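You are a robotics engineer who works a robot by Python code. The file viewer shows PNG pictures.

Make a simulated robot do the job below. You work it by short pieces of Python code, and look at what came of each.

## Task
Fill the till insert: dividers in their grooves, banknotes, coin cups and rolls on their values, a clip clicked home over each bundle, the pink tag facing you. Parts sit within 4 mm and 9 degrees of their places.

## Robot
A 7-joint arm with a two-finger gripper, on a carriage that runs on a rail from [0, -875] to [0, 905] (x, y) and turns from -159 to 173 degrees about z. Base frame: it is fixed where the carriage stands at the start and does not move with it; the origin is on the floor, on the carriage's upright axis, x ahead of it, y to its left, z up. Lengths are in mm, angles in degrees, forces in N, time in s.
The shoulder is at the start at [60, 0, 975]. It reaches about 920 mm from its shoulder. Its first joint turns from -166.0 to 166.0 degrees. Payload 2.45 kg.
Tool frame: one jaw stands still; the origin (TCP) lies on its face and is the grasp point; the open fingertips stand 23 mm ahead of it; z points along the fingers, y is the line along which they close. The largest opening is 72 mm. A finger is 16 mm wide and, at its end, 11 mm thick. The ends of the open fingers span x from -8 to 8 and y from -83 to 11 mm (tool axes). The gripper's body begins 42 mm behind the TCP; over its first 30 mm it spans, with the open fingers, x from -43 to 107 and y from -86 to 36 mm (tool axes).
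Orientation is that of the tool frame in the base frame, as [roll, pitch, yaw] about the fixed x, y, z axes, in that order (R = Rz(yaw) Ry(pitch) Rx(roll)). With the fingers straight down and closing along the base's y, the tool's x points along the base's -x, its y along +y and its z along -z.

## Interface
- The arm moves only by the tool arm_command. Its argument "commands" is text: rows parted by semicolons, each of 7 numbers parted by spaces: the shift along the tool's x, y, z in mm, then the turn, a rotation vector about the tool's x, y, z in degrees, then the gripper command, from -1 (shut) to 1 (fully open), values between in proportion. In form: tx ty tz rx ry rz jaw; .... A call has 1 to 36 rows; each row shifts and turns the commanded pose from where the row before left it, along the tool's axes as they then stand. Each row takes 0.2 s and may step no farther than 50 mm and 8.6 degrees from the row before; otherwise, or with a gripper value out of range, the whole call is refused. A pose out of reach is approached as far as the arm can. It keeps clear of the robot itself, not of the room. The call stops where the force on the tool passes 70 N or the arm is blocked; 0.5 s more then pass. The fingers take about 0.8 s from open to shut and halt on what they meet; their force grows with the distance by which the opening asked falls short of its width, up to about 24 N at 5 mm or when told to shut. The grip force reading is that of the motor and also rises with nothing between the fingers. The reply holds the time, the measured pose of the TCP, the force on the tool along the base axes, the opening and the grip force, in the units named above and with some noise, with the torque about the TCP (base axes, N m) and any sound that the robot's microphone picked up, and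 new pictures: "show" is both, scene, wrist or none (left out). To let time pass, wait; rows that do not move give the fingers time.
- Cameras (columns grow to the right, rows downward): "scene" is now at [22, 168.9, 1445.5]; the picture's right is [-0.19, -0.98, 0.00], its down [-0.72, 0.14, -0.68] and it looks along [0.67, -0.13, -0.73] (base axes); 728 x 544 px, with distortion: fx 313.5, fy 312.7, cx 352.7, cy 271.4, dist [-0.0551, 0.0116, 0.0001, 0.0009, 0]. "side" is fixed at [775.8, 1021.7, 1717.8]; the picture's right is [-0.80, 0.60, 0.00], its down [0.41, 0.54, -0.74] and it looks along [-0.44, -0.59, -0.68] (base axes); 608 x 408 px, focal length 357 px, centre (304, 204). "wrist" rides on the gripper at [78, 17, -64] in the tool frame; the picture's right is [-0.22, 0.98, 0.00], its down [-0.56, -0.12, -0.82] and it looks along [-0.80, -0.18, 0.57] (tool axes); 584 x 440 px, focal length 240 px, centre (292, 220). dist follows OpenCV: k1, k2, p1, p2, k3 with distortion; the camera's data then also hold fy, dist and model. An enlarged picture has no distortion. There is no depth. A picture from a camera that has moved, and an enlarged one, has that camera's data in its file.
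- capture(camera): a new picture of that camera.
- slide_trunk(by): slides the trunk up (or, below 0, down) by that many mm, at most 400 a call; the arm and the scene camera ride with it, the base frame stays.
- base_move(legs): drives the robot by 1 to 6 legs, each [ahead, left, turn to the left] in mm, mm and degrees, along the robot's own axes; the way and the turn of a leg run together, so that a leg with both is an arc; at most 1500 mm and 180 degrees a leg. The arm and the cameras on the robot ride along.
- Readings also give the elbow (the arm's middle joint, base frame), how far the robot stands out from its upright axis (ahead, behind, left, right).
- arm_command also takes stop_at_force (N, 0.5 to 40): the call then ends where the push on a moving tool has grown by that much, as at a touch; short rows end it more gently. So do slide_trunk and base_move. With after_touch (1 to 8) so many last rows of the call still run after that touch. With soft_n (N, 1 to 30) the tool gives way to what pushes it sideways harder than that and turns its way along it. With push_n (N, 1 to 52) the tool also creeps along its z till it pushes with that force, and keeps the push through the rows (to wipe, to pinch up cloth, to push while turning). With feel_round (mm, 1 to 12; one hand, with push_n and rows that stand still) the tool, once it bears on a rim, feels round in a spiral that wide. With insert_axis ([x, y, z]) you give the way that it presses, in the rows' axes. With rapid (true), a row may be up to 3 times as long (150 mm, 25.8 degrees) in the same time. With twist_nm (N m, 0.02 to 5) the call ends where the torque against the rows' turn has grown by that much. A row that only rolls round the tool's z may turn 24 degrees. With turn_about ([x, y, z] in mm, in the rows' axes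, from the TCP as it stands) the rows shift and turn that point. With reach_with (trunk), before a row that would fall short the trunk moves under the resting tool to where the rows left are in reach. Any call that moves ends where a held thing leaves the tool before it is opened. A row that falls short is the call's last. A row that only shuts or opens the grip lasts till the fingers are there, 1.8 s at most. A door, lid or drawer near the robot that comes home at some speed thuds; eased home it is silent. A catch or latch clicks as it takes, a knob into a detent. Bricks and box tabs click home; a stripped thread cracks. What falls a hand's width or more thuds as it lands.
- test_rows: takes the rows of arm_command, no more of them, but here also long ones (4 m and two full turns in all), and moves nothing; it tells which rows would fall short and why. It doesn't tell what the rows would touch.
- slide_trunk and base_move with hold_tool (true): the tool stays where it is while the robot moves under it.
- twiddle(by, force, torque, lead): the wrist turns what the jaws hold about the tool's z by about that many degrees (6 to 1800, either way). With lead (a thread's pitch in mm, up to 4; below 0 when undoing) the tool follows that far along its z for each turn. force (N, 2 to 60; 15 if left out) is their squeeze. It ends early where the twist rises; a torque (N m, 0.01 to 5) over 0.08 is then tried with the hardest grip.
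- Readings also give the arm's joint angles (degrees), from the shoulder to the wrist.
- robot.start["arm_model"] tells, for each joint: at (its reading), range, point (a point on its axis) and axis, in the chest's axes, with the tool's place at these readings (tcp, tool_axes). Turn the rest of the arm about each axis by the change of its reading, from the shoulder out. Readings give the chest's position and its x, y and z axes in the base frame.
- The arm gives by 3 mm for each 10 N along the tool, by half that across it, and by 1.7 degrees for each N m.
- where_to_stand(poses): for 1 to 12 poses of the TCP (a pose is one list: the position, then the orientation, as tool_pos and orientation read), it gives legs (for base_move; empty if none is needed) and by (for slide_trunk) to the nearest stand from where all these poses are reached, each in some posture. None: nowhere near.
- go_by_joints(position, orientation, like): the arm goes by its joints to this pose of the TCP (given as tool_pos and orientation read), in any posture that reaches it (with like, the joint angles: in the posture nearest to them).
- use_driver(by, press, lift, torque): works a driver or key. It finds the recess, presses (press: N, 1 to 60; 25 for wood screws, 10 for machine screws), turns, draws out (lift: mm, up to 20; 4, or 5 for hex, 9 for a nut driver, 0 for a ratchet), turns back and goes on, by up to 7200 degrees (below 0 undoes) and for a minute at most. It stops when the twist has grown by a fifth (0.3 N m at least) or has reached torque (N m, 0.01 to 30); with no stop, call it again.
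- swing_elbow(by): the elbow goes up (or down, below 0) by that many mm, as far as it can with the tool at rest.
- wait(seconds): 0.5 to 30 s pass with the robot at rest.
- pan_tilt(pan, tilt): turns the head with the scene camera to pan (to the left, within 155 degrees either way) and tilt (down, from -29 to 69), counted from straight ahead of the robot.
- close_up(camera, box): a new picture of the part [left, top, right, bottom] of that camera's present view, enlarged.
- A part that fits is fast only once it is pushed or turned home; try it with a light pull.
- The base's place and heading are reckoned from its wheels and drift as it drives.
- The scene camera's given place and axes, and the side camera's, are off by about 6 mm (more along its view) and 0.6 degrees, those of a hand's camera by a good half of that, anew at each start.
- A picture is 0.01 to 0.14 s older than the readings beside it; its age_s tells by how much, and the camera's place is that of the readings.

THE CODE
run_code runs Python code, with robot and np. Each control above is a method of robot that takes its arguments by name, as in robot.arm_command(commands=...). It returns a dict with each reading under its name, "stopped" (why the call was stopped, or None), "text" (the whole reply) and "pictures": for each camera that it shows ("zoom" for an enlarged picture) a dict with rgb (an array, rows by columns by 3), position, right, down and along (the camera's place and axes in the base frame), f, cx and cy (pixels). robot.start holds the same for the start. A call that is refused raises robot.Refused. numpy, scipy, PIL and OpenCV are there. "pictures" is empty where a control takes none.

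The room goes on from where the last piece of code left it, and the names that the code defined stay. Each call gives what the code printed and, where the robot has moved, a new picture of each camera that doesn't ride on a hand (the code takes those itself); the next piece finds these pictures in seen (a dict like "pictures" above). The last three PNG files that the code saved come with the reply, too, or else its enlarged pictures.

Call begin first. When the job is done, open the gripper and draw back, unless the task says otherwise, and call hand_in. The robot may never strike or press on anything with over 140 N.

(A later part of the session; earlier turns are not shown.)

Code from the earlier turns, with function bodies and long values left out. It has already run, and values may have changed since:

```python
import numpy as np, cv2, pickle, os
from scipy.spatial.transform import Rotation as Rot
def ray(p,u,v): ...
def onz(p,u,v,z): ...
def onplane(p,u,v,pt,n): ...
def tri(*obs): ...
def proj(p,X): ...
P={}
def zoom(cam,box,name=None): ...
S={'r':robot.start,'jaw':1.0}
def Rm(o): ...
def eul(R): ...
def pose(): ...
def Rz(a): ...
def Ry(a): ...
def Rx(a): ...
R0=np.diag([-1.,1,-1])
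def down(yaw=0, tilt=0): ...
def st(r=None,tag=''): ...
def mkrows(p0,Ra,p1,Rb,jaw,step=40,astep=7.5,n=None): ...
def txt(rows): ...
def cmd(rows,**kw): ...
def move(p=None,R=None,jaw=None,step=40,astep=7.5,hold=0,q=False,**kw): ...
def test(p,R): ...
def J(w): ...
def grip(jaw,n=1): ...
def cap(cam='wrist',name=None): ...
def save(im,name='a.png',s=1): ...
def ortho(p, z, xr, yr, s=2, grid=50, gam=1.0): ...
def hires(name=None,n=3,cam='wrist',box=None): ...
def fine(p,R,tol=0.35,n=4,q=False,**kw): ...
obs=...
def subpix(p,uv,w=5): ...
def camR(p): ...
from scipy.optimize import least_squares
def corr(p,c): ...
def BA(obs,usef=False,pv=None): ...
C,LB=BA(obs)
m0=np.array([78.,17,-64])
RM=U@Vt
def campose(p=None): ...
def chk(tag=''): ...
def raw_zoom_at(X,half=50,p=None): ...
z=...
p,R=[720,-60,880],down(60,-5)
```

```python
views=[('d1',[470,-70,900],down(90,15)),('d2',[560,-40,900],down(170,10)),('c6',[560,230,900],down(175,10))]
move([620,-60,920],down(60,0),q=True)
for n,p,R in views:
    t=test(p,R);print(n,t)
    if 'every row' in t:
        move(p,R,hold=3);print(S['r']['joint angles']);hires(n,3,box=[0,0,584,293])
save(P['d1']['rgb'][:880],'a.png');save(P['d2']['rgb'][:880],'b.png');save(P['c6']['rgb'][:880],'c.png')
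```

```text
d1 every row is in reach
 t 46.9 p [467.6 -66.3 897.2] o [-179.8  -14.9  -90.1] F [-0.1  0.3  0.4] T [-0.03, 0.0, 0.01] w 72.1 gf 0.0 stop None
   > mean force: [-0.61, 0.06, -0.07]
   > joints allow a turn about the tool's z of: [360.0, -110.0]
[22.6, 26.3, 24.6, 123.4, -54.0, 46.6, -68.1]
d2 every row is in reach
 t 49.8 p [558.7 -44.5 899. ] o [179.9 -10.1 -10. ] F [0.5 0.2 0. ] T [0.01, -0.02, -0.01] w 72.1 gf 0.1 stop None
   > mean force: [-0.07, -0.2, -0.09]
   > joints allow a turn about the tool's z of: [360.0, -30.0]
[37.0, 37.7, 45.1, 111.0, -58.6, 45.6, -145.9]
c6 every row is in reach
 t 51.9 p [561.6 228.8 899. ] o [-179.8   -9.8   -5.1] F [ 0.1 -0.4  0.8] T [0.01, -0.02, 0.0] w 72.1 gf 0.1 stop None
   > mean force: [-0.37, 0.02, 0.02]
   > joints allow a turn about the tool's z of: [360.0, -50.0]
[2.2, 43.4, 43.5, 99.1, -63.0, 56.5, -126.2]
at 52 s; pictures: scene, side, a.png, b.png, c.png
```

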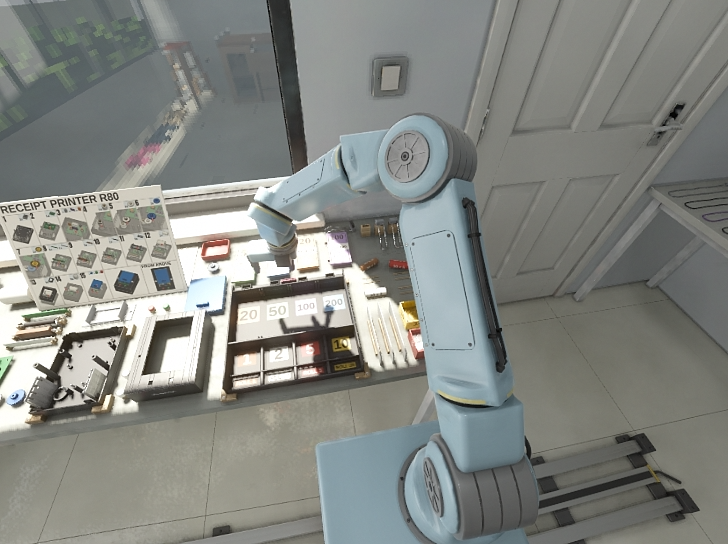

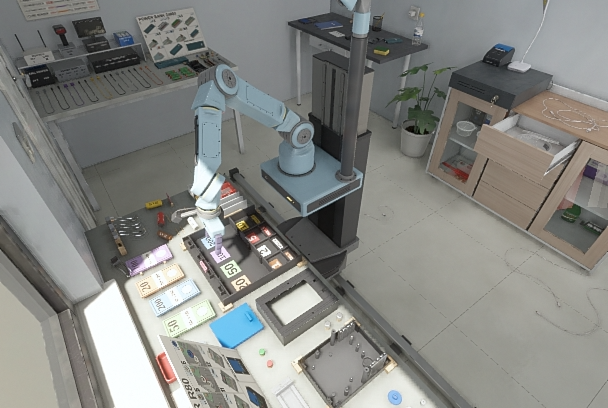

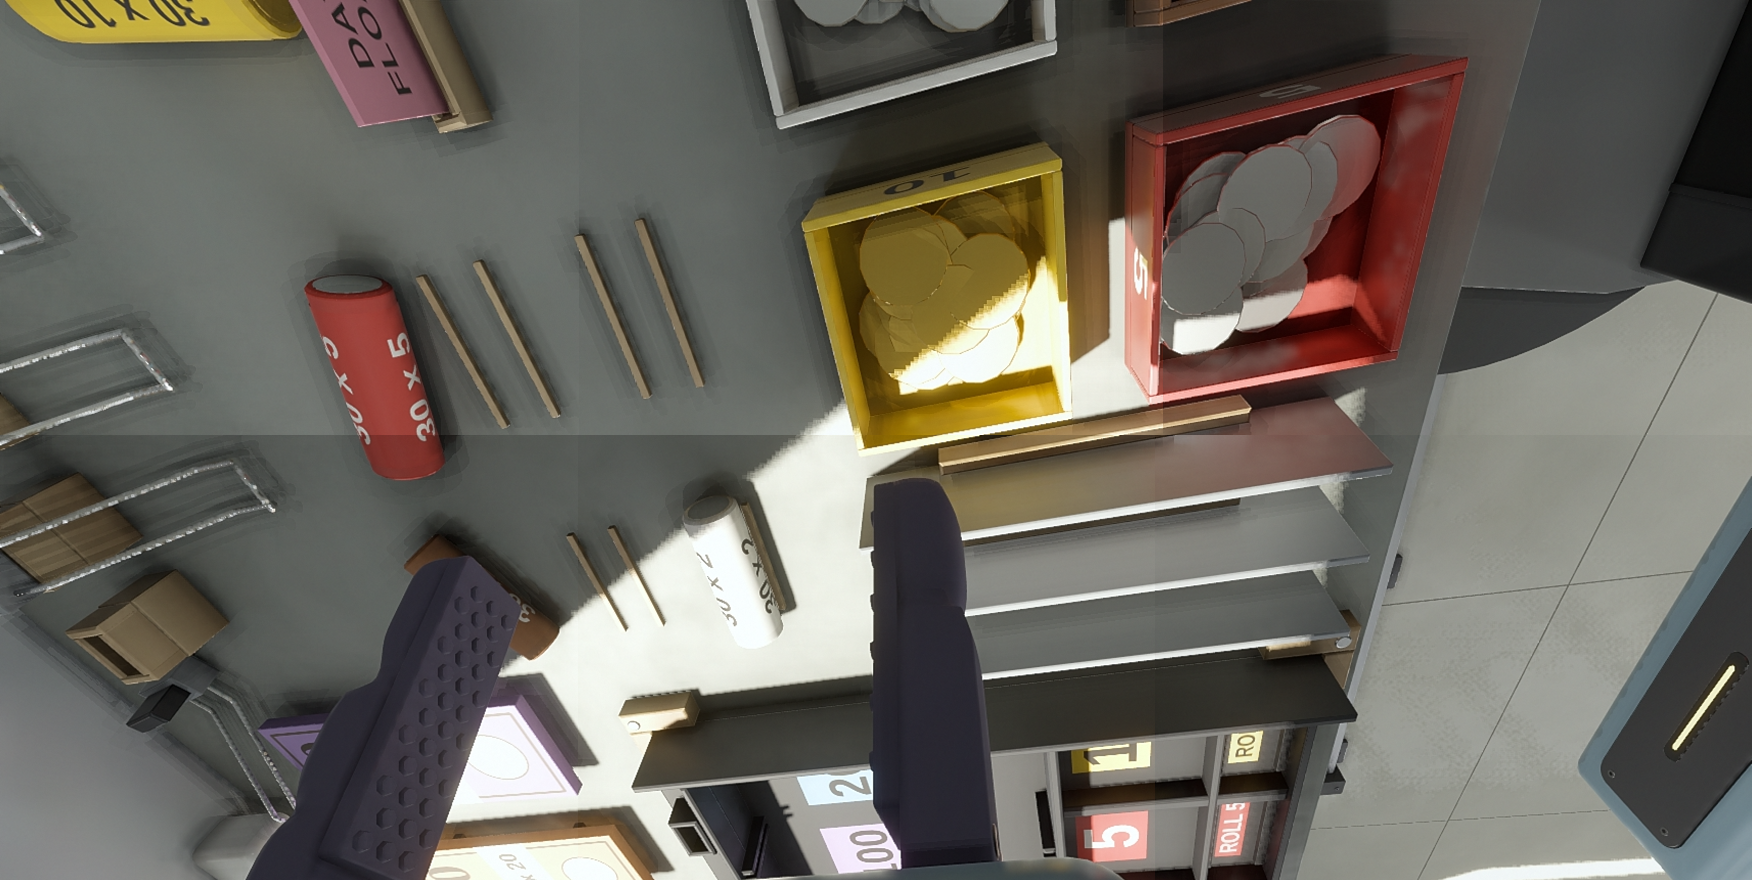

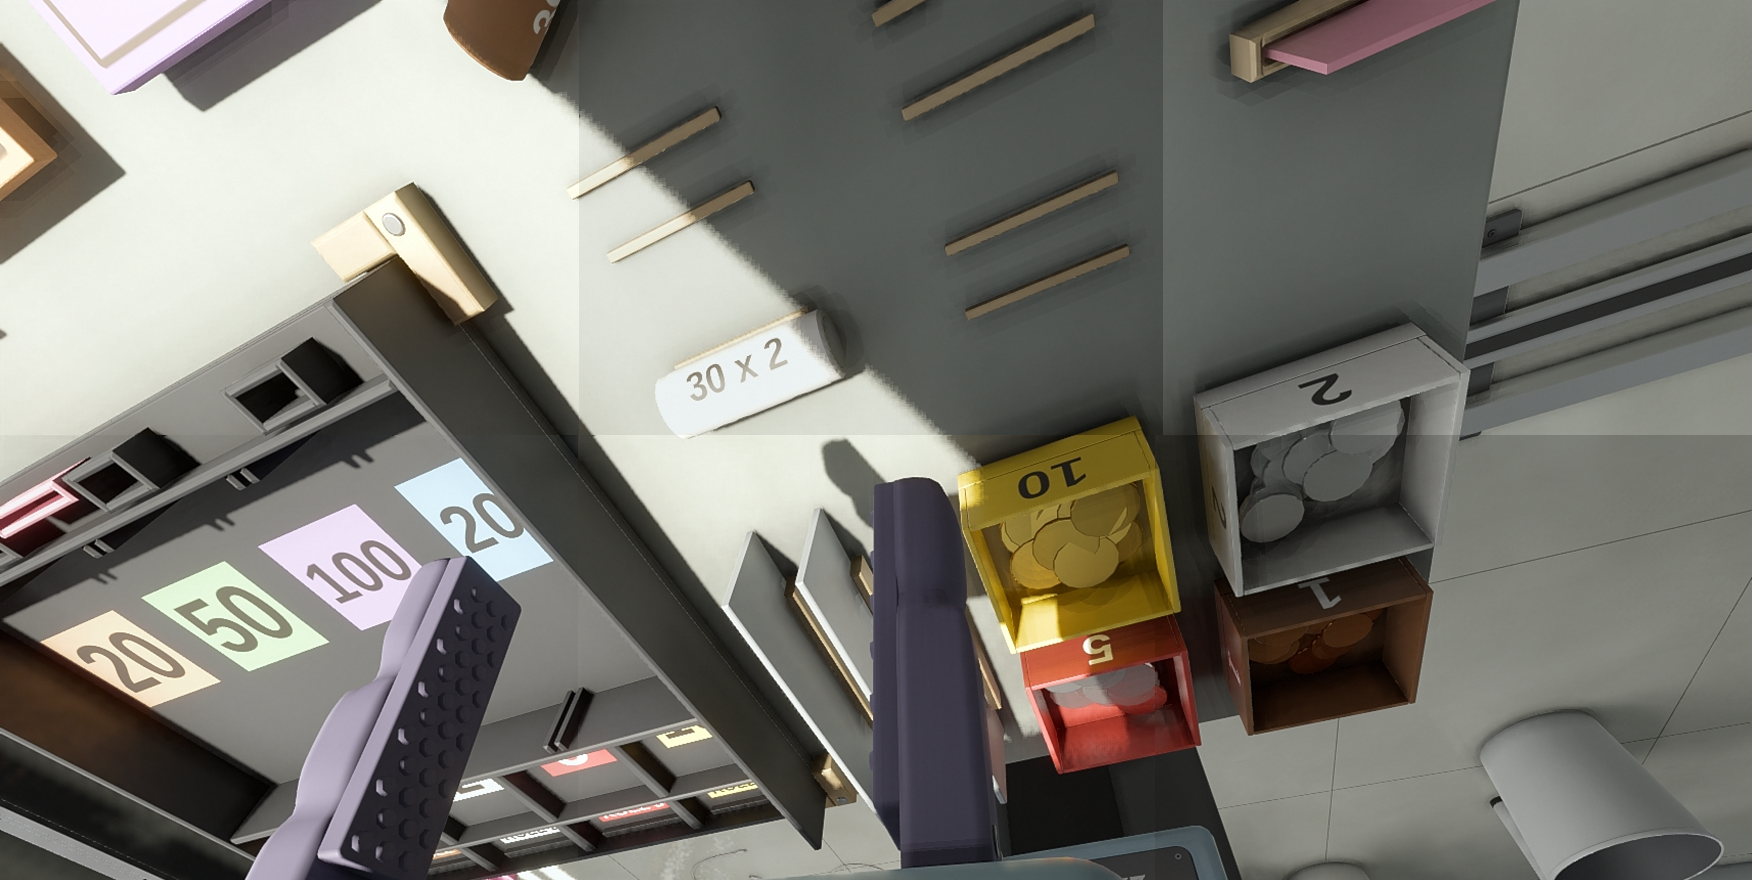

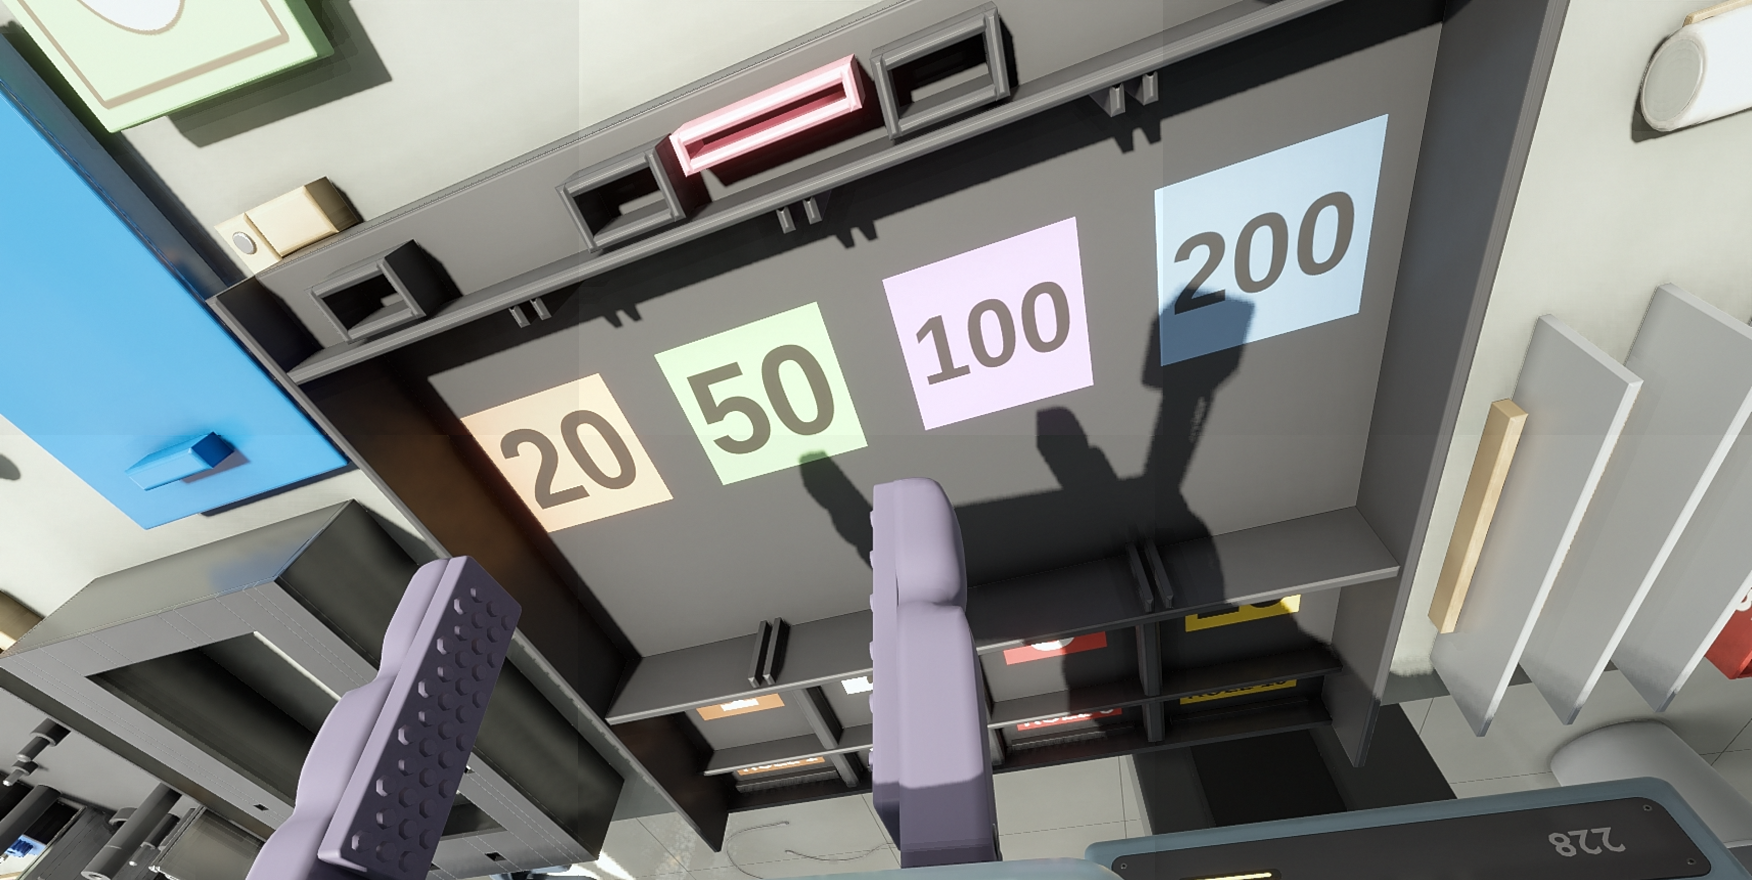

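```python
new={'c6':{'200fl':(1155,190),'200fr':(1388,115),'200nr':(1358,313),'200nl':(1162,365),'100fl':(883,279),'100fr':(1075,217),'100nr':(1094,385),'100nl':(926,430),'50fl':(655,354),'50fr':(817,302),'50nr':(867,446),'50nl':(724,485),'20fr':(599,373),'20nr':(673,498)},
'd2':{'200fl':(395,486),'200nl':(500,582),'100fl':(259,545),'100fr':(357,504),'100nl':(361,630),'50fl':(143,596),'50fr':(225,561),'50nr':(329,643),'50nl':(248,671),'20fr':(113,611),'20nr':(220,682)}}
for v in new: obs[v]={k:subpix(P[v],u) for k,u in new[v].items()}
C,LB=BA(obs,pv=[.5,.5,.5,.06,.06,.06])
def draw(p,pts,name,crop=None,s=1,gam=1.0,lab=True):
    im=np.asarray(p['rgb']).copy()
    if gam!=1: im=(255*(im/255.)**gam).astype(np.uint8)
    x0,y0=0,0
    if crop: x0,y0=crop[:2];im=im[crop[1]:crop[3],crop[0]:crop[2]]
    im=cv2.resize(im,None,fx=s,fy=s,interpolation=cv2.INTER_CUBIC)
    for k,X in pts.items():
        u,v=(proj(p,X)-[x0,y0])*s
        if abs(u)<1e4 and abs(v)<1e4:
            cv2.drawMarker(im,(int(u),int(v)),(255,0,0),cv2.MARKER_CROSS,9,1)
            if lab: cv2.putText(im,k,(int(u)+4,int(v)-4),0,0.4,(255,0,0),1)
    save(im,name)
draw(corr(P['c4'],C),LB,'a.png',[0,0,1752,880]);draw(corr(P['c5'],C),LB,'b.png',[0,0,1752,880])
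# fingertip check
def toolcam(p,c):
    q=dict(p);q['position']=m0.copy();q['right'],q['down'],q['along']=RM.T;return corr(q,c)
q=toolcam(P['c0'],C)
for X,uv in [((8,-72.1,23),(470,557)),((-8,-72.1,23),(521,606)),((8,0,23),(875,484))]: print(X,uv,proj(q,X),onplane(q,*uv,X,[0,1,0]),onplane(q,*uv,X,[1,0,0]))
print(q['position'])
```

```text
c [0.11, -3.4, -4.67, -0.36, -0.14, 0.16, -0.0] sd [0.54, 1.65, 1.89, 0.12, 0.12, 0.13, 1.0] rms 0.9293312354692599
[[0.16, -0.09, 0.09, 0.01, 0.02, -0.01], [-0.33, -0.81, 0.25, 0.01, -0.02, -0.03], [-0.04, 1.16, 0.0, -0.06, -0.03, 0.04], [0.03, -0.04, -0.2, 0.01, 0.02, -0.03], [0.04, 0.26, -0.56, -0.0, -0.0, 0.0], [0.1, -0.21, 0.18, 0.01, 0.01, 0.03]]
(8, -72.1, 23) (470, 557) [469.9 555.9] [  7.9 -72.1  22.8] [  8.  -72.   22.7]
(-8, -72.1, 23) (521, 606) [525.6 611.2] [ -6.5 -72.1  23.1] [ -8.  -73.6  24.6]
(8, 0, 23) (875, 484) [868.7 486.5] [ 3.6  0.  28.4] [ 8.   1.  23.3]
[ 83.6  18.4 -63.9]
at 52 s; pictures: a.png, b.png
```

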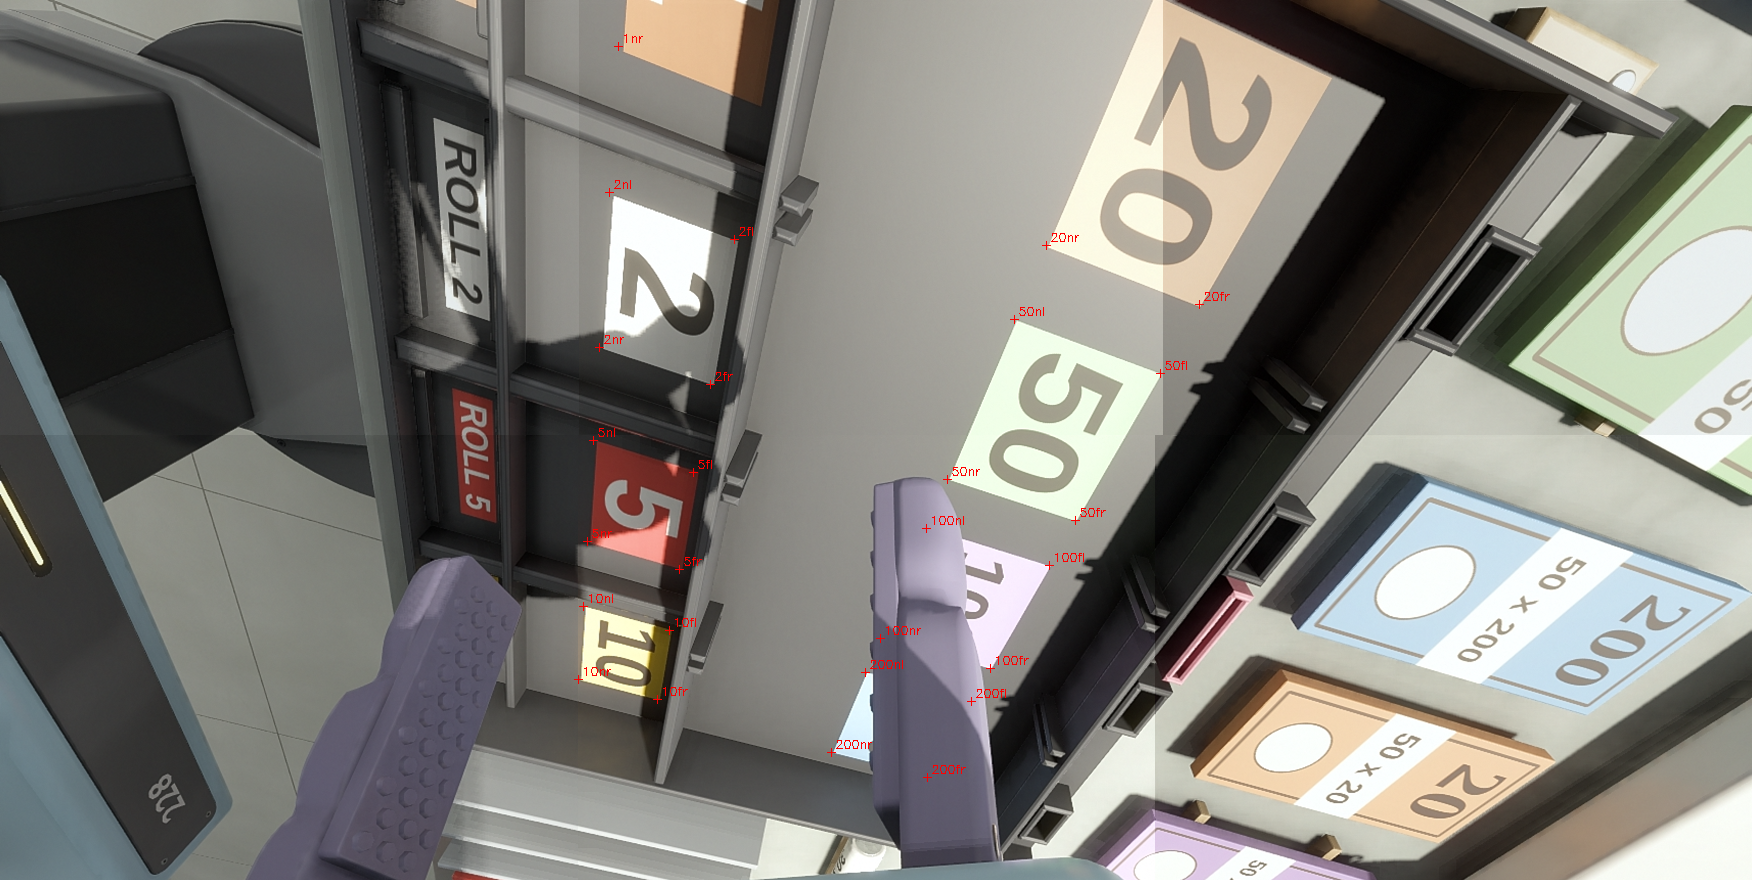

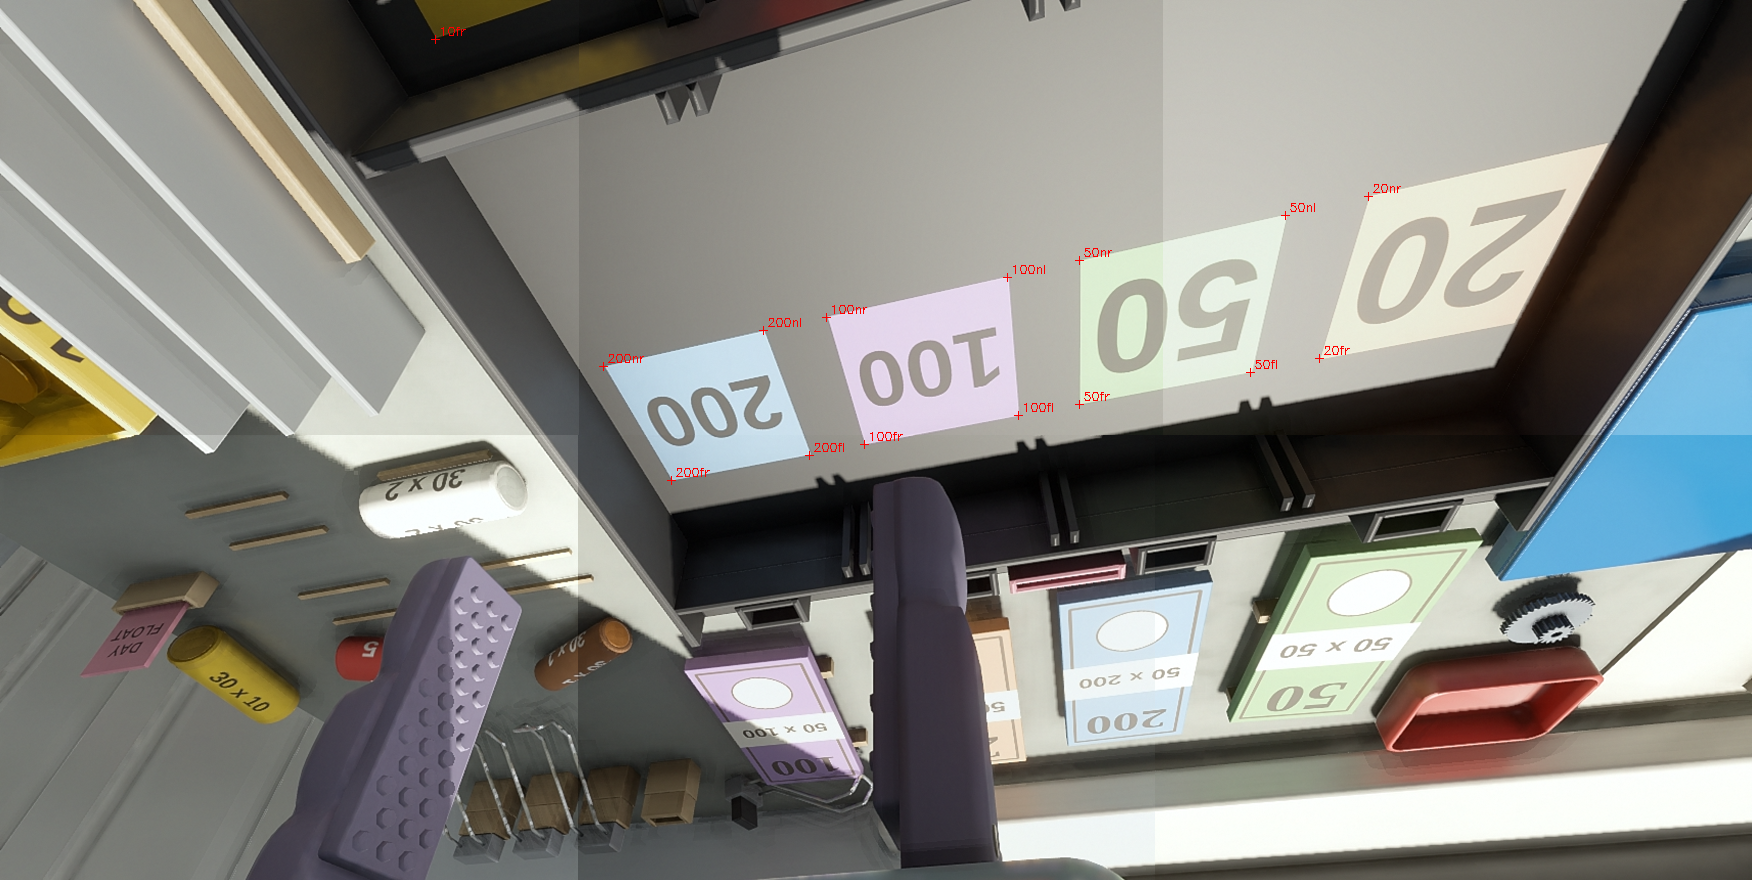

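```python
for k in LB:print(k,LB[k],end='; ')
print()
# ideal label model
def labmodel(x):
    x0,y0,z0,yaw,pit,w,xn,xf,w2,xn2,xf2=x
    out={}
    for names,ww,a,b in [(['200','100','50','20'],w,xn,xf),(['10','5','2','1'],w2,xn2,xf2)]:
        for i,n in enumerate(names):
            for s,xx in (('n',a),('f',b)):
                for t,yy in (('r',-ww/2),('l',ww/2)):
                    out[n+s+t]=np.array([x0,y0,z0])+Rz(yaw)@np.array([xx,(i-1.5)*pit+yy,0])
    return out
vs=list(obs)
def res(x):
    L=labmodel(np.r_[x[:6],0,x[6:10]]);c=np.r_[x[10:16],0];e=x[16:].reshape(-1,6);r=[]
    for i,v in enumerate(vs):
        q=corr(corr(P[v],c),e[i]);ks=list(obs[v])
        r.append((proj(q,np.array([L[k] for k in ks]))-np.array([obs[v][k] for k in ks])).ravel()/0.5)
    r.append(x[10:16]/np.array([3,3,3,.4,.4,.4]));r.append((e/np.array([.5,.5,.5,.05,.05,.05])).ravel())
    q=toolcam(P['c0'],c)
    for X,uv in [((8,-73.1,23),(470,557)),((-8,-73.1,23),(521,606)),((8,1,23),(875,484))]: r.append((proj(q,X)-uv)/5)
    return np.concatenate(r)
s=least_squares(res,np.r_[512.5,245,743,0,77.6,56.6,50.5,44.5,-123,-87,C[:6],np.zeros(6*len(vs))],loss='soft_l1')
print(np.round(s.x[:10],2).tolist(),np.round(s.x[10:16],2).tolist(),np.sqrt(np.mean(s.fun**2)))
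print(np.round(s.x[16:].reshape(-1,6),2).tolist())
C=np.r_[s.x[10:16],0];LM=labmodel(np.r_[s.x[:6],0,s.x[6:10]]);INS=s.x[:10].copy()
Q={v:corr(corr(P[v],C),e) for v,e in zip(vs,s.x[16:].reshape(-1,6))}
print(toolcam(P['c0'],C)['position'])
dT=np.mean([p['tR'].T@(campose(p)[0]-p['tp']) for p in P.values() if 'tp' in p],0);print('dT',dT,np.std([p['tR'].T@(campose(p)[0]-p['tp']) for p in P.values() if 'tp' in p],0))
```

```text
100fl [562.4 234.6 744.5]; 100fr [562.6 178.2 744.5]; 100nl [512.2 234.4 744.7]; 100nr [512.3 178.1 744.5]; 10fl [425.8 151.2 744.7]; 10fr [425.9 106.9 744.5]; 10nl [389.7 151.1 744.3]; 10nr [389.7 106.8 744.5]; 1nl [389.6 383.1 744.6]; 1nr [389.7 339.1 744.4]; 200fl [562.5 157.1 744.6]; 200fr [562.5 100.6 744.4]; 200nl [512.3 157.  744.3]; 200nr [512.3 100.8 744.5]; 20fr [562.5 333.  744.4]; 20nr [512.2 332.9 744.6]; 2fl [425.9 305.7 744.6]; 2fr [425.9 261.5 744.7]; 2nl [389.7 306.  744.4]; 2nr [389.7 261.5 744.8]; 50fl [562.5 311.7 744.7]; 50fr [562.5 255.5 744.6]; 50nl [512.2 311.7 744.8]; 50nr [512.2 255.5 744.7]; 5fl [425.4 228.8 746.4]; 5fr [425.9 184.2 744.7]; 5nl [389.7 228.5 744.5]; 5nr [389.5 184.4 743.7]; 
[512.23, 245.03, 745.2, 0.05, 77.37, 56.3, 50.27, 44.26, -122.58, -86.35] [0.01, -2.84, -5.17, -0.33, -0.12, 0.11] 1.4488708695930237
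[[0.09, -0.08, 0.05, 0.01, 0.03, -0.02], [-0.33, -0.93, 0.3, -0.0, -0.0, -0.04], [-0.03, 1.43, 0.05, -0.04, -0.03, 0.03], [0.09, 0.05, -0.23, 0.0, 0.03, -0.04], [0.06, 0.3, -0.47, 0.0, -0.02, 0.02], [0.13, -0.29, 0.21, 0.01, -0.01, 0.05]]
[ 83.7  18.3 -64.6]
dT [0.8 0.3 2.1] [0.8 1.  0.9]
at 52 s; pictures: none, as the robot has not moved
```

```python
def reg(p,L=None,prior=(.6,.6,.6,.06,.06,.06),w=6,verbose=False,maxd=None):
    L=L or LM
    q=corr(p,C);g=np.asarray(p['rgb']).max(2).astype(np.float32);H,W=g.shape
    ks=[];U=[]
    for k,X in L.items():
        if (X-q['position'])@q['along']<20: continue
        uv=proj(q,X)
        if not(12<uv[0]<W-12 and 12<uv[1]<H-12):continue
        c=cv2.cornerSubPix(g,np.array([[uv]],np.float32)-0.5,(w+3,w+3),(-1,-1),(3,40,0.01))
        c=cv2.cornerSubPix(g,c,(4,4),(-1,-1),(3,40,0.01))[0,0]+0.5
        pt=g[int(c[1])-4:int(c[1])+5,int(c[0])-4:int(c[0])+5]
        if pt.size<81: continue
        ev=cv2.cornerMinEigenVal(np.ascontiguousarray(pt),5)[4,4]
        if np.linalg.norm(c-uv)>1e-3 and ev>15: ks.append(k);U.append(c)
    if len(ks)<3: 
        if verbose:print('reg: too few',ks)
        return q
    X=np.array([L[k] for k in ks]);U=np.array(U)
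    f=lambda e:np.r_[(proj(corr(q,e),X)-U).ravel()/0.5,e/np.array(prior)]
    s=least_squares(f,np.zeros(6),loss='soft_l1');s=least_squares(f,s.x,loss='cauchy')
    err=np.linalg.norm(proj(corr(q,s.x),X)-U,axis=1)
    if verbose:print('reg',len(ks),'inl',int((err<1.5).sum()),np.round(s.x,2).tolist())
    return corr(q,s.x) if (err<1.5).sum()>=3 else q
for v in ['c4','c5','d1']: Q[v]=reg(P[v],verbose=True)
for v in ['k0','k1','k2']: Q[v]=corr(P[v],C)
def T(name,**o):
    X,e=tri(*[(Q[v],*uv) for v,uv in o.items()]);print(name,X,'err',e);return X
T('rib back hi',c6=(783,222),c0=(1232,681),c1=(767,696));T('rib back lo',c6=(812,210),c0=(1213,684),c1=(752,688))
T('rib mid hi',c0=(1254,221),c3=(844,269),c1=(1024,340));T('rib mid lo',c0=(1226,227),c3=(818,275),c1=(1007,327))
T('sock100 fl',c6=(872,55),c0=(1152,739),c1=(675,702));T('sock100 fr',c6=(994,3),c0=(1090,748),c1=(609,665))
T('pink fl',c6=(671,135),c0=(1283,724),c1=(781,757));T('pink fr',c6=(853,56),c0=(1167,740),c1=(685,707))
T('side wall far r',c1=(312,533),c0=(840,781),c2=(512,282),d2=(333,300))
T('mid wall end r',c3=(308,375),c6=(1397,572),c0=(722,325))
T('div1 far top',c6=(1637,385),c3=(330,545),c5=(377,413),d2=(725,607),c0=(648,516))
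T('div2 far top',c3=(256,558),c5=(291,433),d2=(799,591),c0=(571,529))
T('div3 far top',c3=(188,571),c5=(212,449),c0=(498,542),d1=(862,548))
T('div1 near top',c6=(1481,735),d1=(1349,635));T('div2 near top',c6=(1571,723),d1=(1368,559));T('div3 near top',c6=(1662,711),d1=(1392,468))
T('div1 far bot',c6=(1547,317),c5=(424,331),d2=(753,532),c0=(683,481))
T('b100 nr',k1=(694,92),k2=(1246,373),c2=(326,168),d2=(115,94));T('b100 nl',k1=(1009,15),k2=(1303,486),c2=(447,397));T('b100 fr',k1=(838,521),k0=(1033,487))
T('b100 nl bot',k1=(1005,2),c2=(462,387))
T('cup10 fl',d1=(860,454),d2=(966,530),c0=(436,532));T('cup10 fr',d1=(804,230),d2=(1159,469),c0=(306,556));T('cup10 nl',d1=(1071,417),d2=(1013,653),c0=(352,355));T('cup10 nr',d1=(1062,160),d2=(1181,611),c0=(201,391))
```

```text
reg 25 inl 21 [-0.83, 0.23, -1.22, 0.04, 0.02, 0.0]
reg 17 inl 15 [-0.07, 0.16, 0.12, -0.02, -0.01, -0.04]
reg 6 inl 5 [-1.19, -0.27, -0.05, 0.01, -0.01, -0.02]
rib back hi [592.2 248.7 779.3] err [0.6 0.4 0.3]
rib back lo [592.5 241.8 779.2] err [0.1 0.2 0.3]
rib mid hi [441.4 248.2 777.9] err [1.2 0.8 1. ]
rib mid lo [441.4 241.6 777.8] err [1.3 0.7 0.6]
sock100 fl [615.4 219.7 780.1] err [0.4 0.7 1.1]
sock100 fr [615.6 193.8 780. ] err [0.3 1.2 1.1]
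pink fl [615.4 267.4 779.8] err [0.8 1.1 1. ]
pink fr [616.3 224.3 779.8] err [1.2 0.5 0.7]
side wall far r [620.6  89.1 781.4] err [0.3 0.6 0.4 0.1]
mid wall end r [436.7  92.4 780.2] err [0.2 0.1 0.3]
div1 far top [491.3  47.3 782. ] err [1.3 1.4 0.3 0.5 0.2]
div2 far top [490.4  18.1 783.5] err [1.  0.5 1.3 0.8]
div3 far top [491.5 -14.1 781.1] err [0.2 0.5 0.4 0.5]
div1 near top [336.9  46.7 783.1] err [0.5 0.5]
div2 near top [337.3  15.9 783.4] err [0.4 0.4]
div3 near top [336.7 -14.4 783. ] err [0.2 0.2]
div1 far bot [491.3  44.1 737.6] err [1.  0.8 0.9 1. ]
b100 nr [666.1  62.3 777.3] err [ 0.6 21.3  9.9 28.3]
b100 nl [675.3 120.6 756. ] err [0.9 1.4 1.5]
b100 fr [808.   51.  757.9] err [0.5 0.5]
b100 nl bot [676.5 121.2 746.6] err [0.6 0.6]
cup10 fl [485.7 -42.8 773.9] err [0.3 0.2 0.2]
cup10 fr [ 486.1 -104.5  773.4] err [1.  1.2 0.5]
cup10 nl [422.  -41.8 772.1] err [0.5 0.6 0.4]
cup10 nr [ 422.  -105.3  772.8] err [0.5 0.6 0.1]
at 52 s; pictures: none, as the robot has not moved
```

```python
a=ortho(Q['c6'],779.5,(580,630),(80,410),5,10,0.8);b=ortho(Q['c0'],779.5,(580,630),(80,410),5,10,0.8);c=ortho(Q['c1'],779.5,(580,630),(80,410),5,10,0.8);d=ortho(Q['c4'],779.5,(580,630),(80,410),5,10,0.8)
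save(np.vstack([a,b,c,d]),'a.png')
a,b,c,d=[ortho(Q[v],779.,(420,460),(80,410),5,10,0.8) for v in ['c3','c0','c1','c4']]
save(np.vstack([a,b,c,d]),'b.png')
```

```text
at 52 s; pictures: a.png, b.png
```

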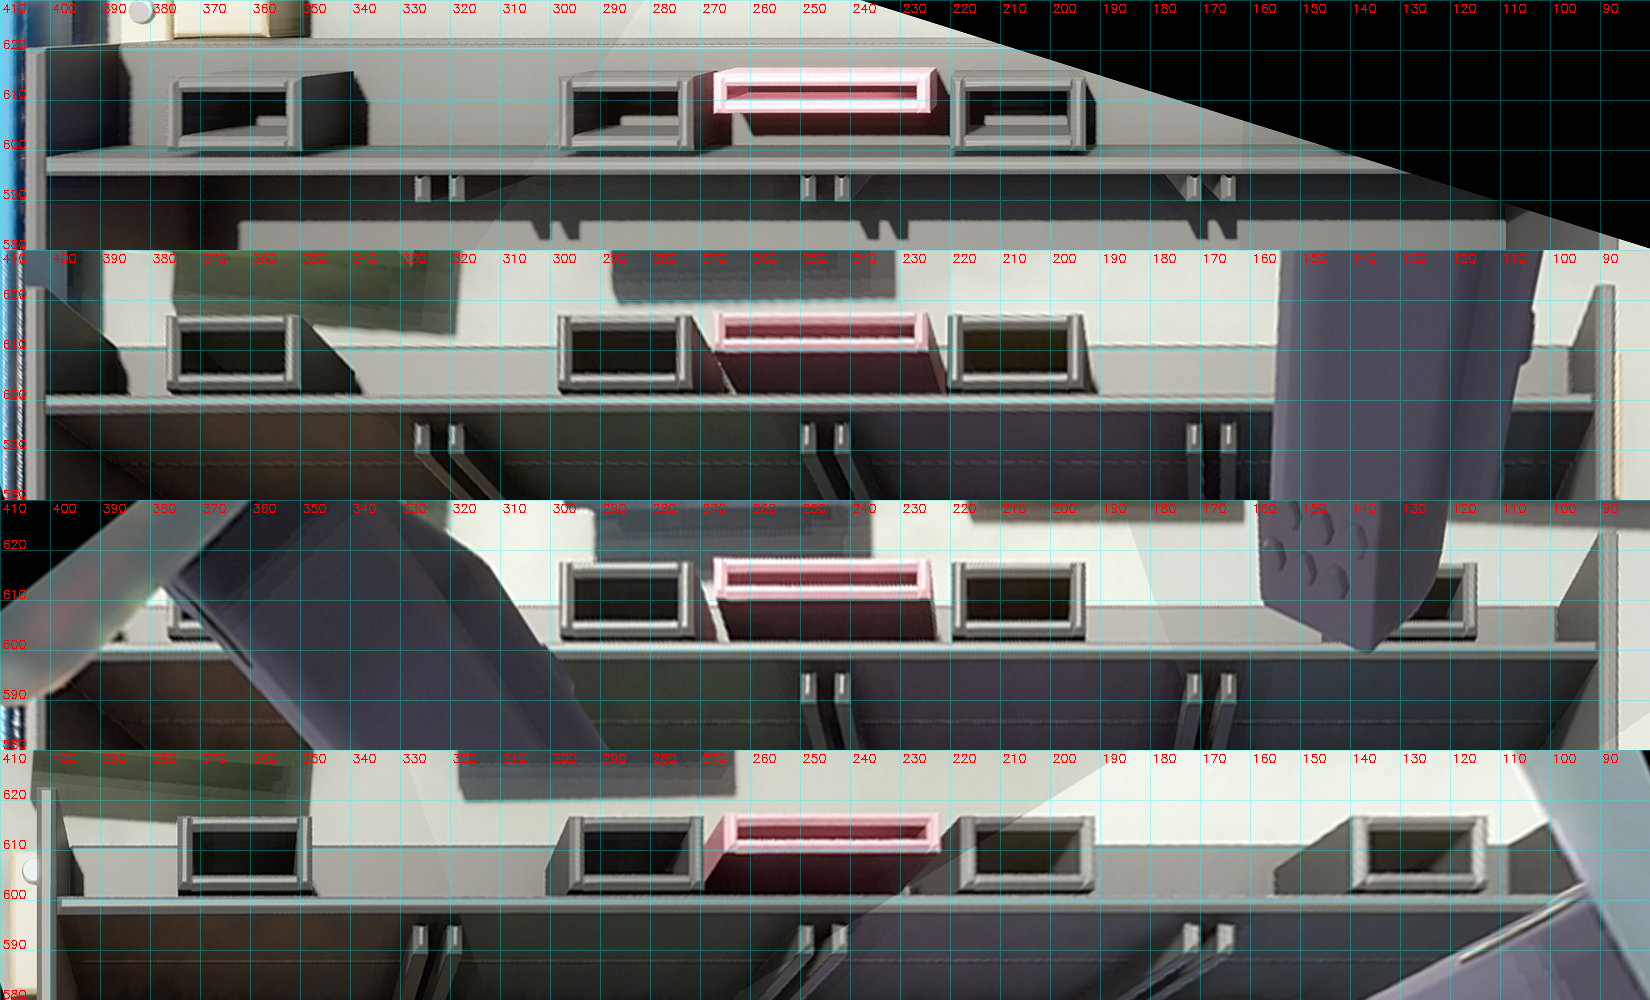

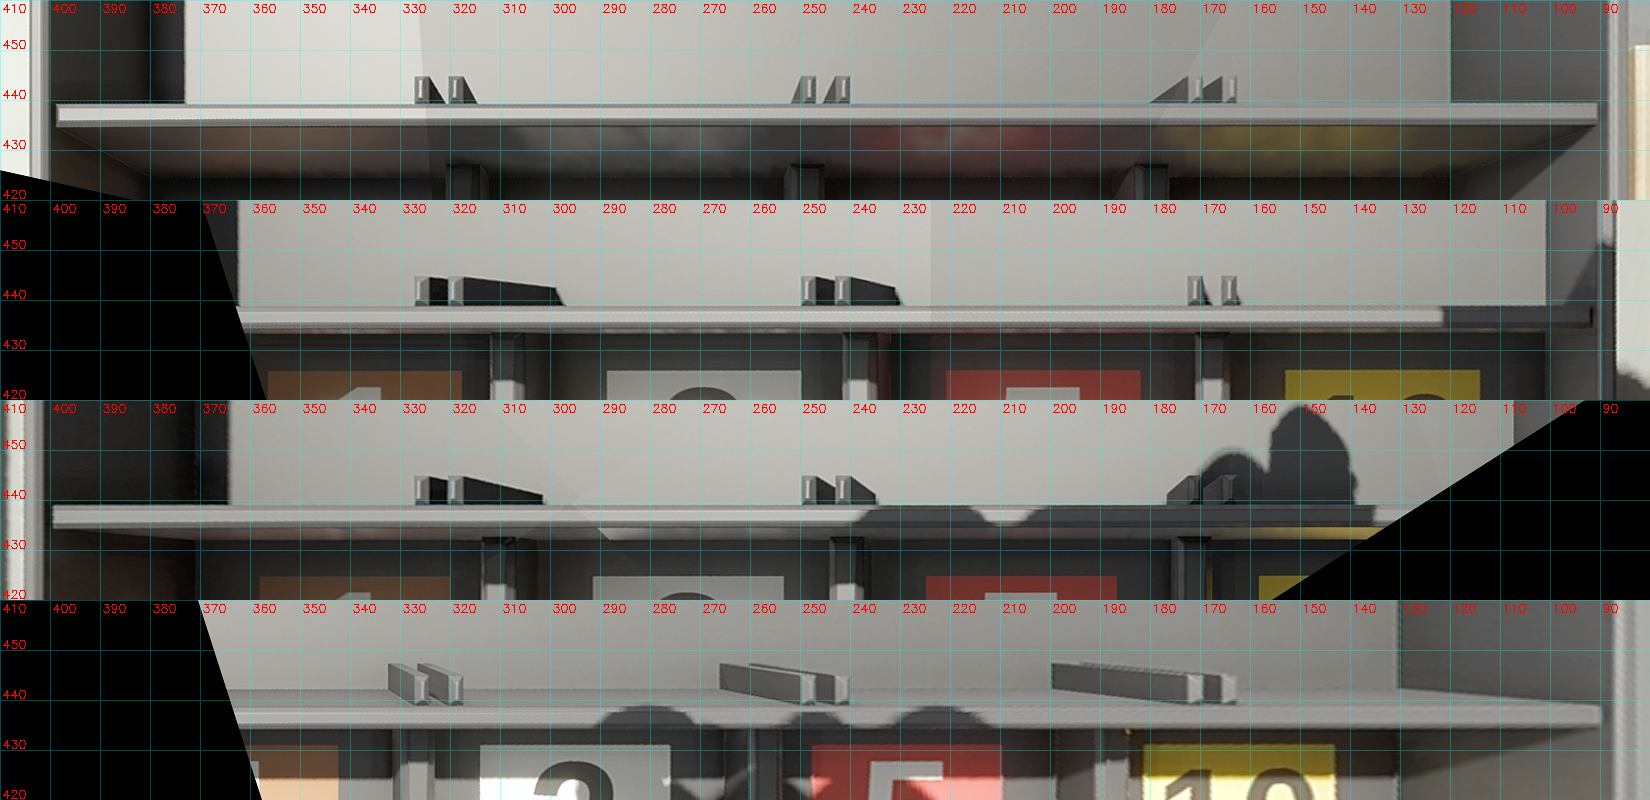

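```python
TC=toolcam(P['c0'],C);ptc=TC['position'].copy();Rtc=camR(TC)
def toolpose(q):
    R=camR(q)@Rtc.T;return q['position']-R@ptc,R
def rawpose():
    r=S['r']; return np.array(r['tool_pos'],float),Rm(r['orientation'])
def pose():
    if S.get('est') is not None and S['est'][0] is S['r']: return S['est'][1].copy(),S['est'][2].copy()
    p,R=rawpose();return p+R@dT,R
def setest(p,R): S['est']=(S['r'],np.array(p,float),R)
def est(pic=None):
    pic=pic or cap();pc,Rc=campose(pic);p,R=rawpose();p=p+R@dT
    setest(0.6*pc+0.4*p,Rc);return pose()
def intool(p):
    q=dict(p);q['position']=ptc.copy();q['right'],q['down'],q['along']=Rtc.T;return q
def atpose(p,tp,tR):
    q=dict(p);q['position']=tp+tR@ptc;q['right'],q['down'],q['along']=(tR@Rtc).T;return q
def look(name,n=3,box=(0,0,584,293),L=False,fn='a.png',gam=1.0):
    p=hires(name,n,box=list(box))
    if L is False:
        tp,tR=est(p);q=atpose(p,tp,tR)
    else:
        q=reg(p,L if isinstance(L,dict) else None,verbose=True);setest(*toolpose(q))
    Q[name]=q;tp,tR=pose();print(name,'tool',np.round(tp,2).tolist(),np.round(eul(tR),2).tolist())
    if fn:
        im=p['rgb'][box[1]*n:box[3]*n,box[0]*n:box[2]*n]
        save((255*(im/255.)**gam),fn)
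    return q
def fine(p,R,tol=0.5,n=3,q=False,**kw):
    p=np.array(p,float)
    for i in range(n):
        r=move(p,R,hold=2,q=True,**kw)
        if r['stopped']: break
        p0,Ra=est()
        ea=np.degrees(np.linalg.norm(Rot.from_matrix(Ra.T@R).as_rotvec()))
        if np.linalg.norm(p0-p)<tol and ea<0.2: break
    p0,Ra=pose()
    if not q: print('fine',i+1,'err',p0-p,np.round(np.degrees(Rot.from_matrix(Ra@R.T).as_rotvec()),2).tolist(),'F',S['r']['contact_force'],'w',S['r']['gripper_width'])
move([480,150,900],down(90,0),q=True)
move([392,50,870],down(0,0),jaw=J(14),q=True)
fine([392,50,830],down(0,0));print(S['r']['joint angles'])
q=look('g0')
save(ortho(q,782,(320,510),(-40,100),5,10),'b.png')
```

```text
fine 3 err [ 0.8 -0.8 -0. ] [0.16, 0.02, -0.13] F [-0.1, 0.5, -0.2] w 13.6
[-2.7, 27.3, 6.8, 138.6, -16.6, 16.8, 16.7]
g0 tool [392.75, 49.18, 829.98] [179.84, -0.02, 179.87]
at 60 s; pictures: scene, side, a.png, b.png
```

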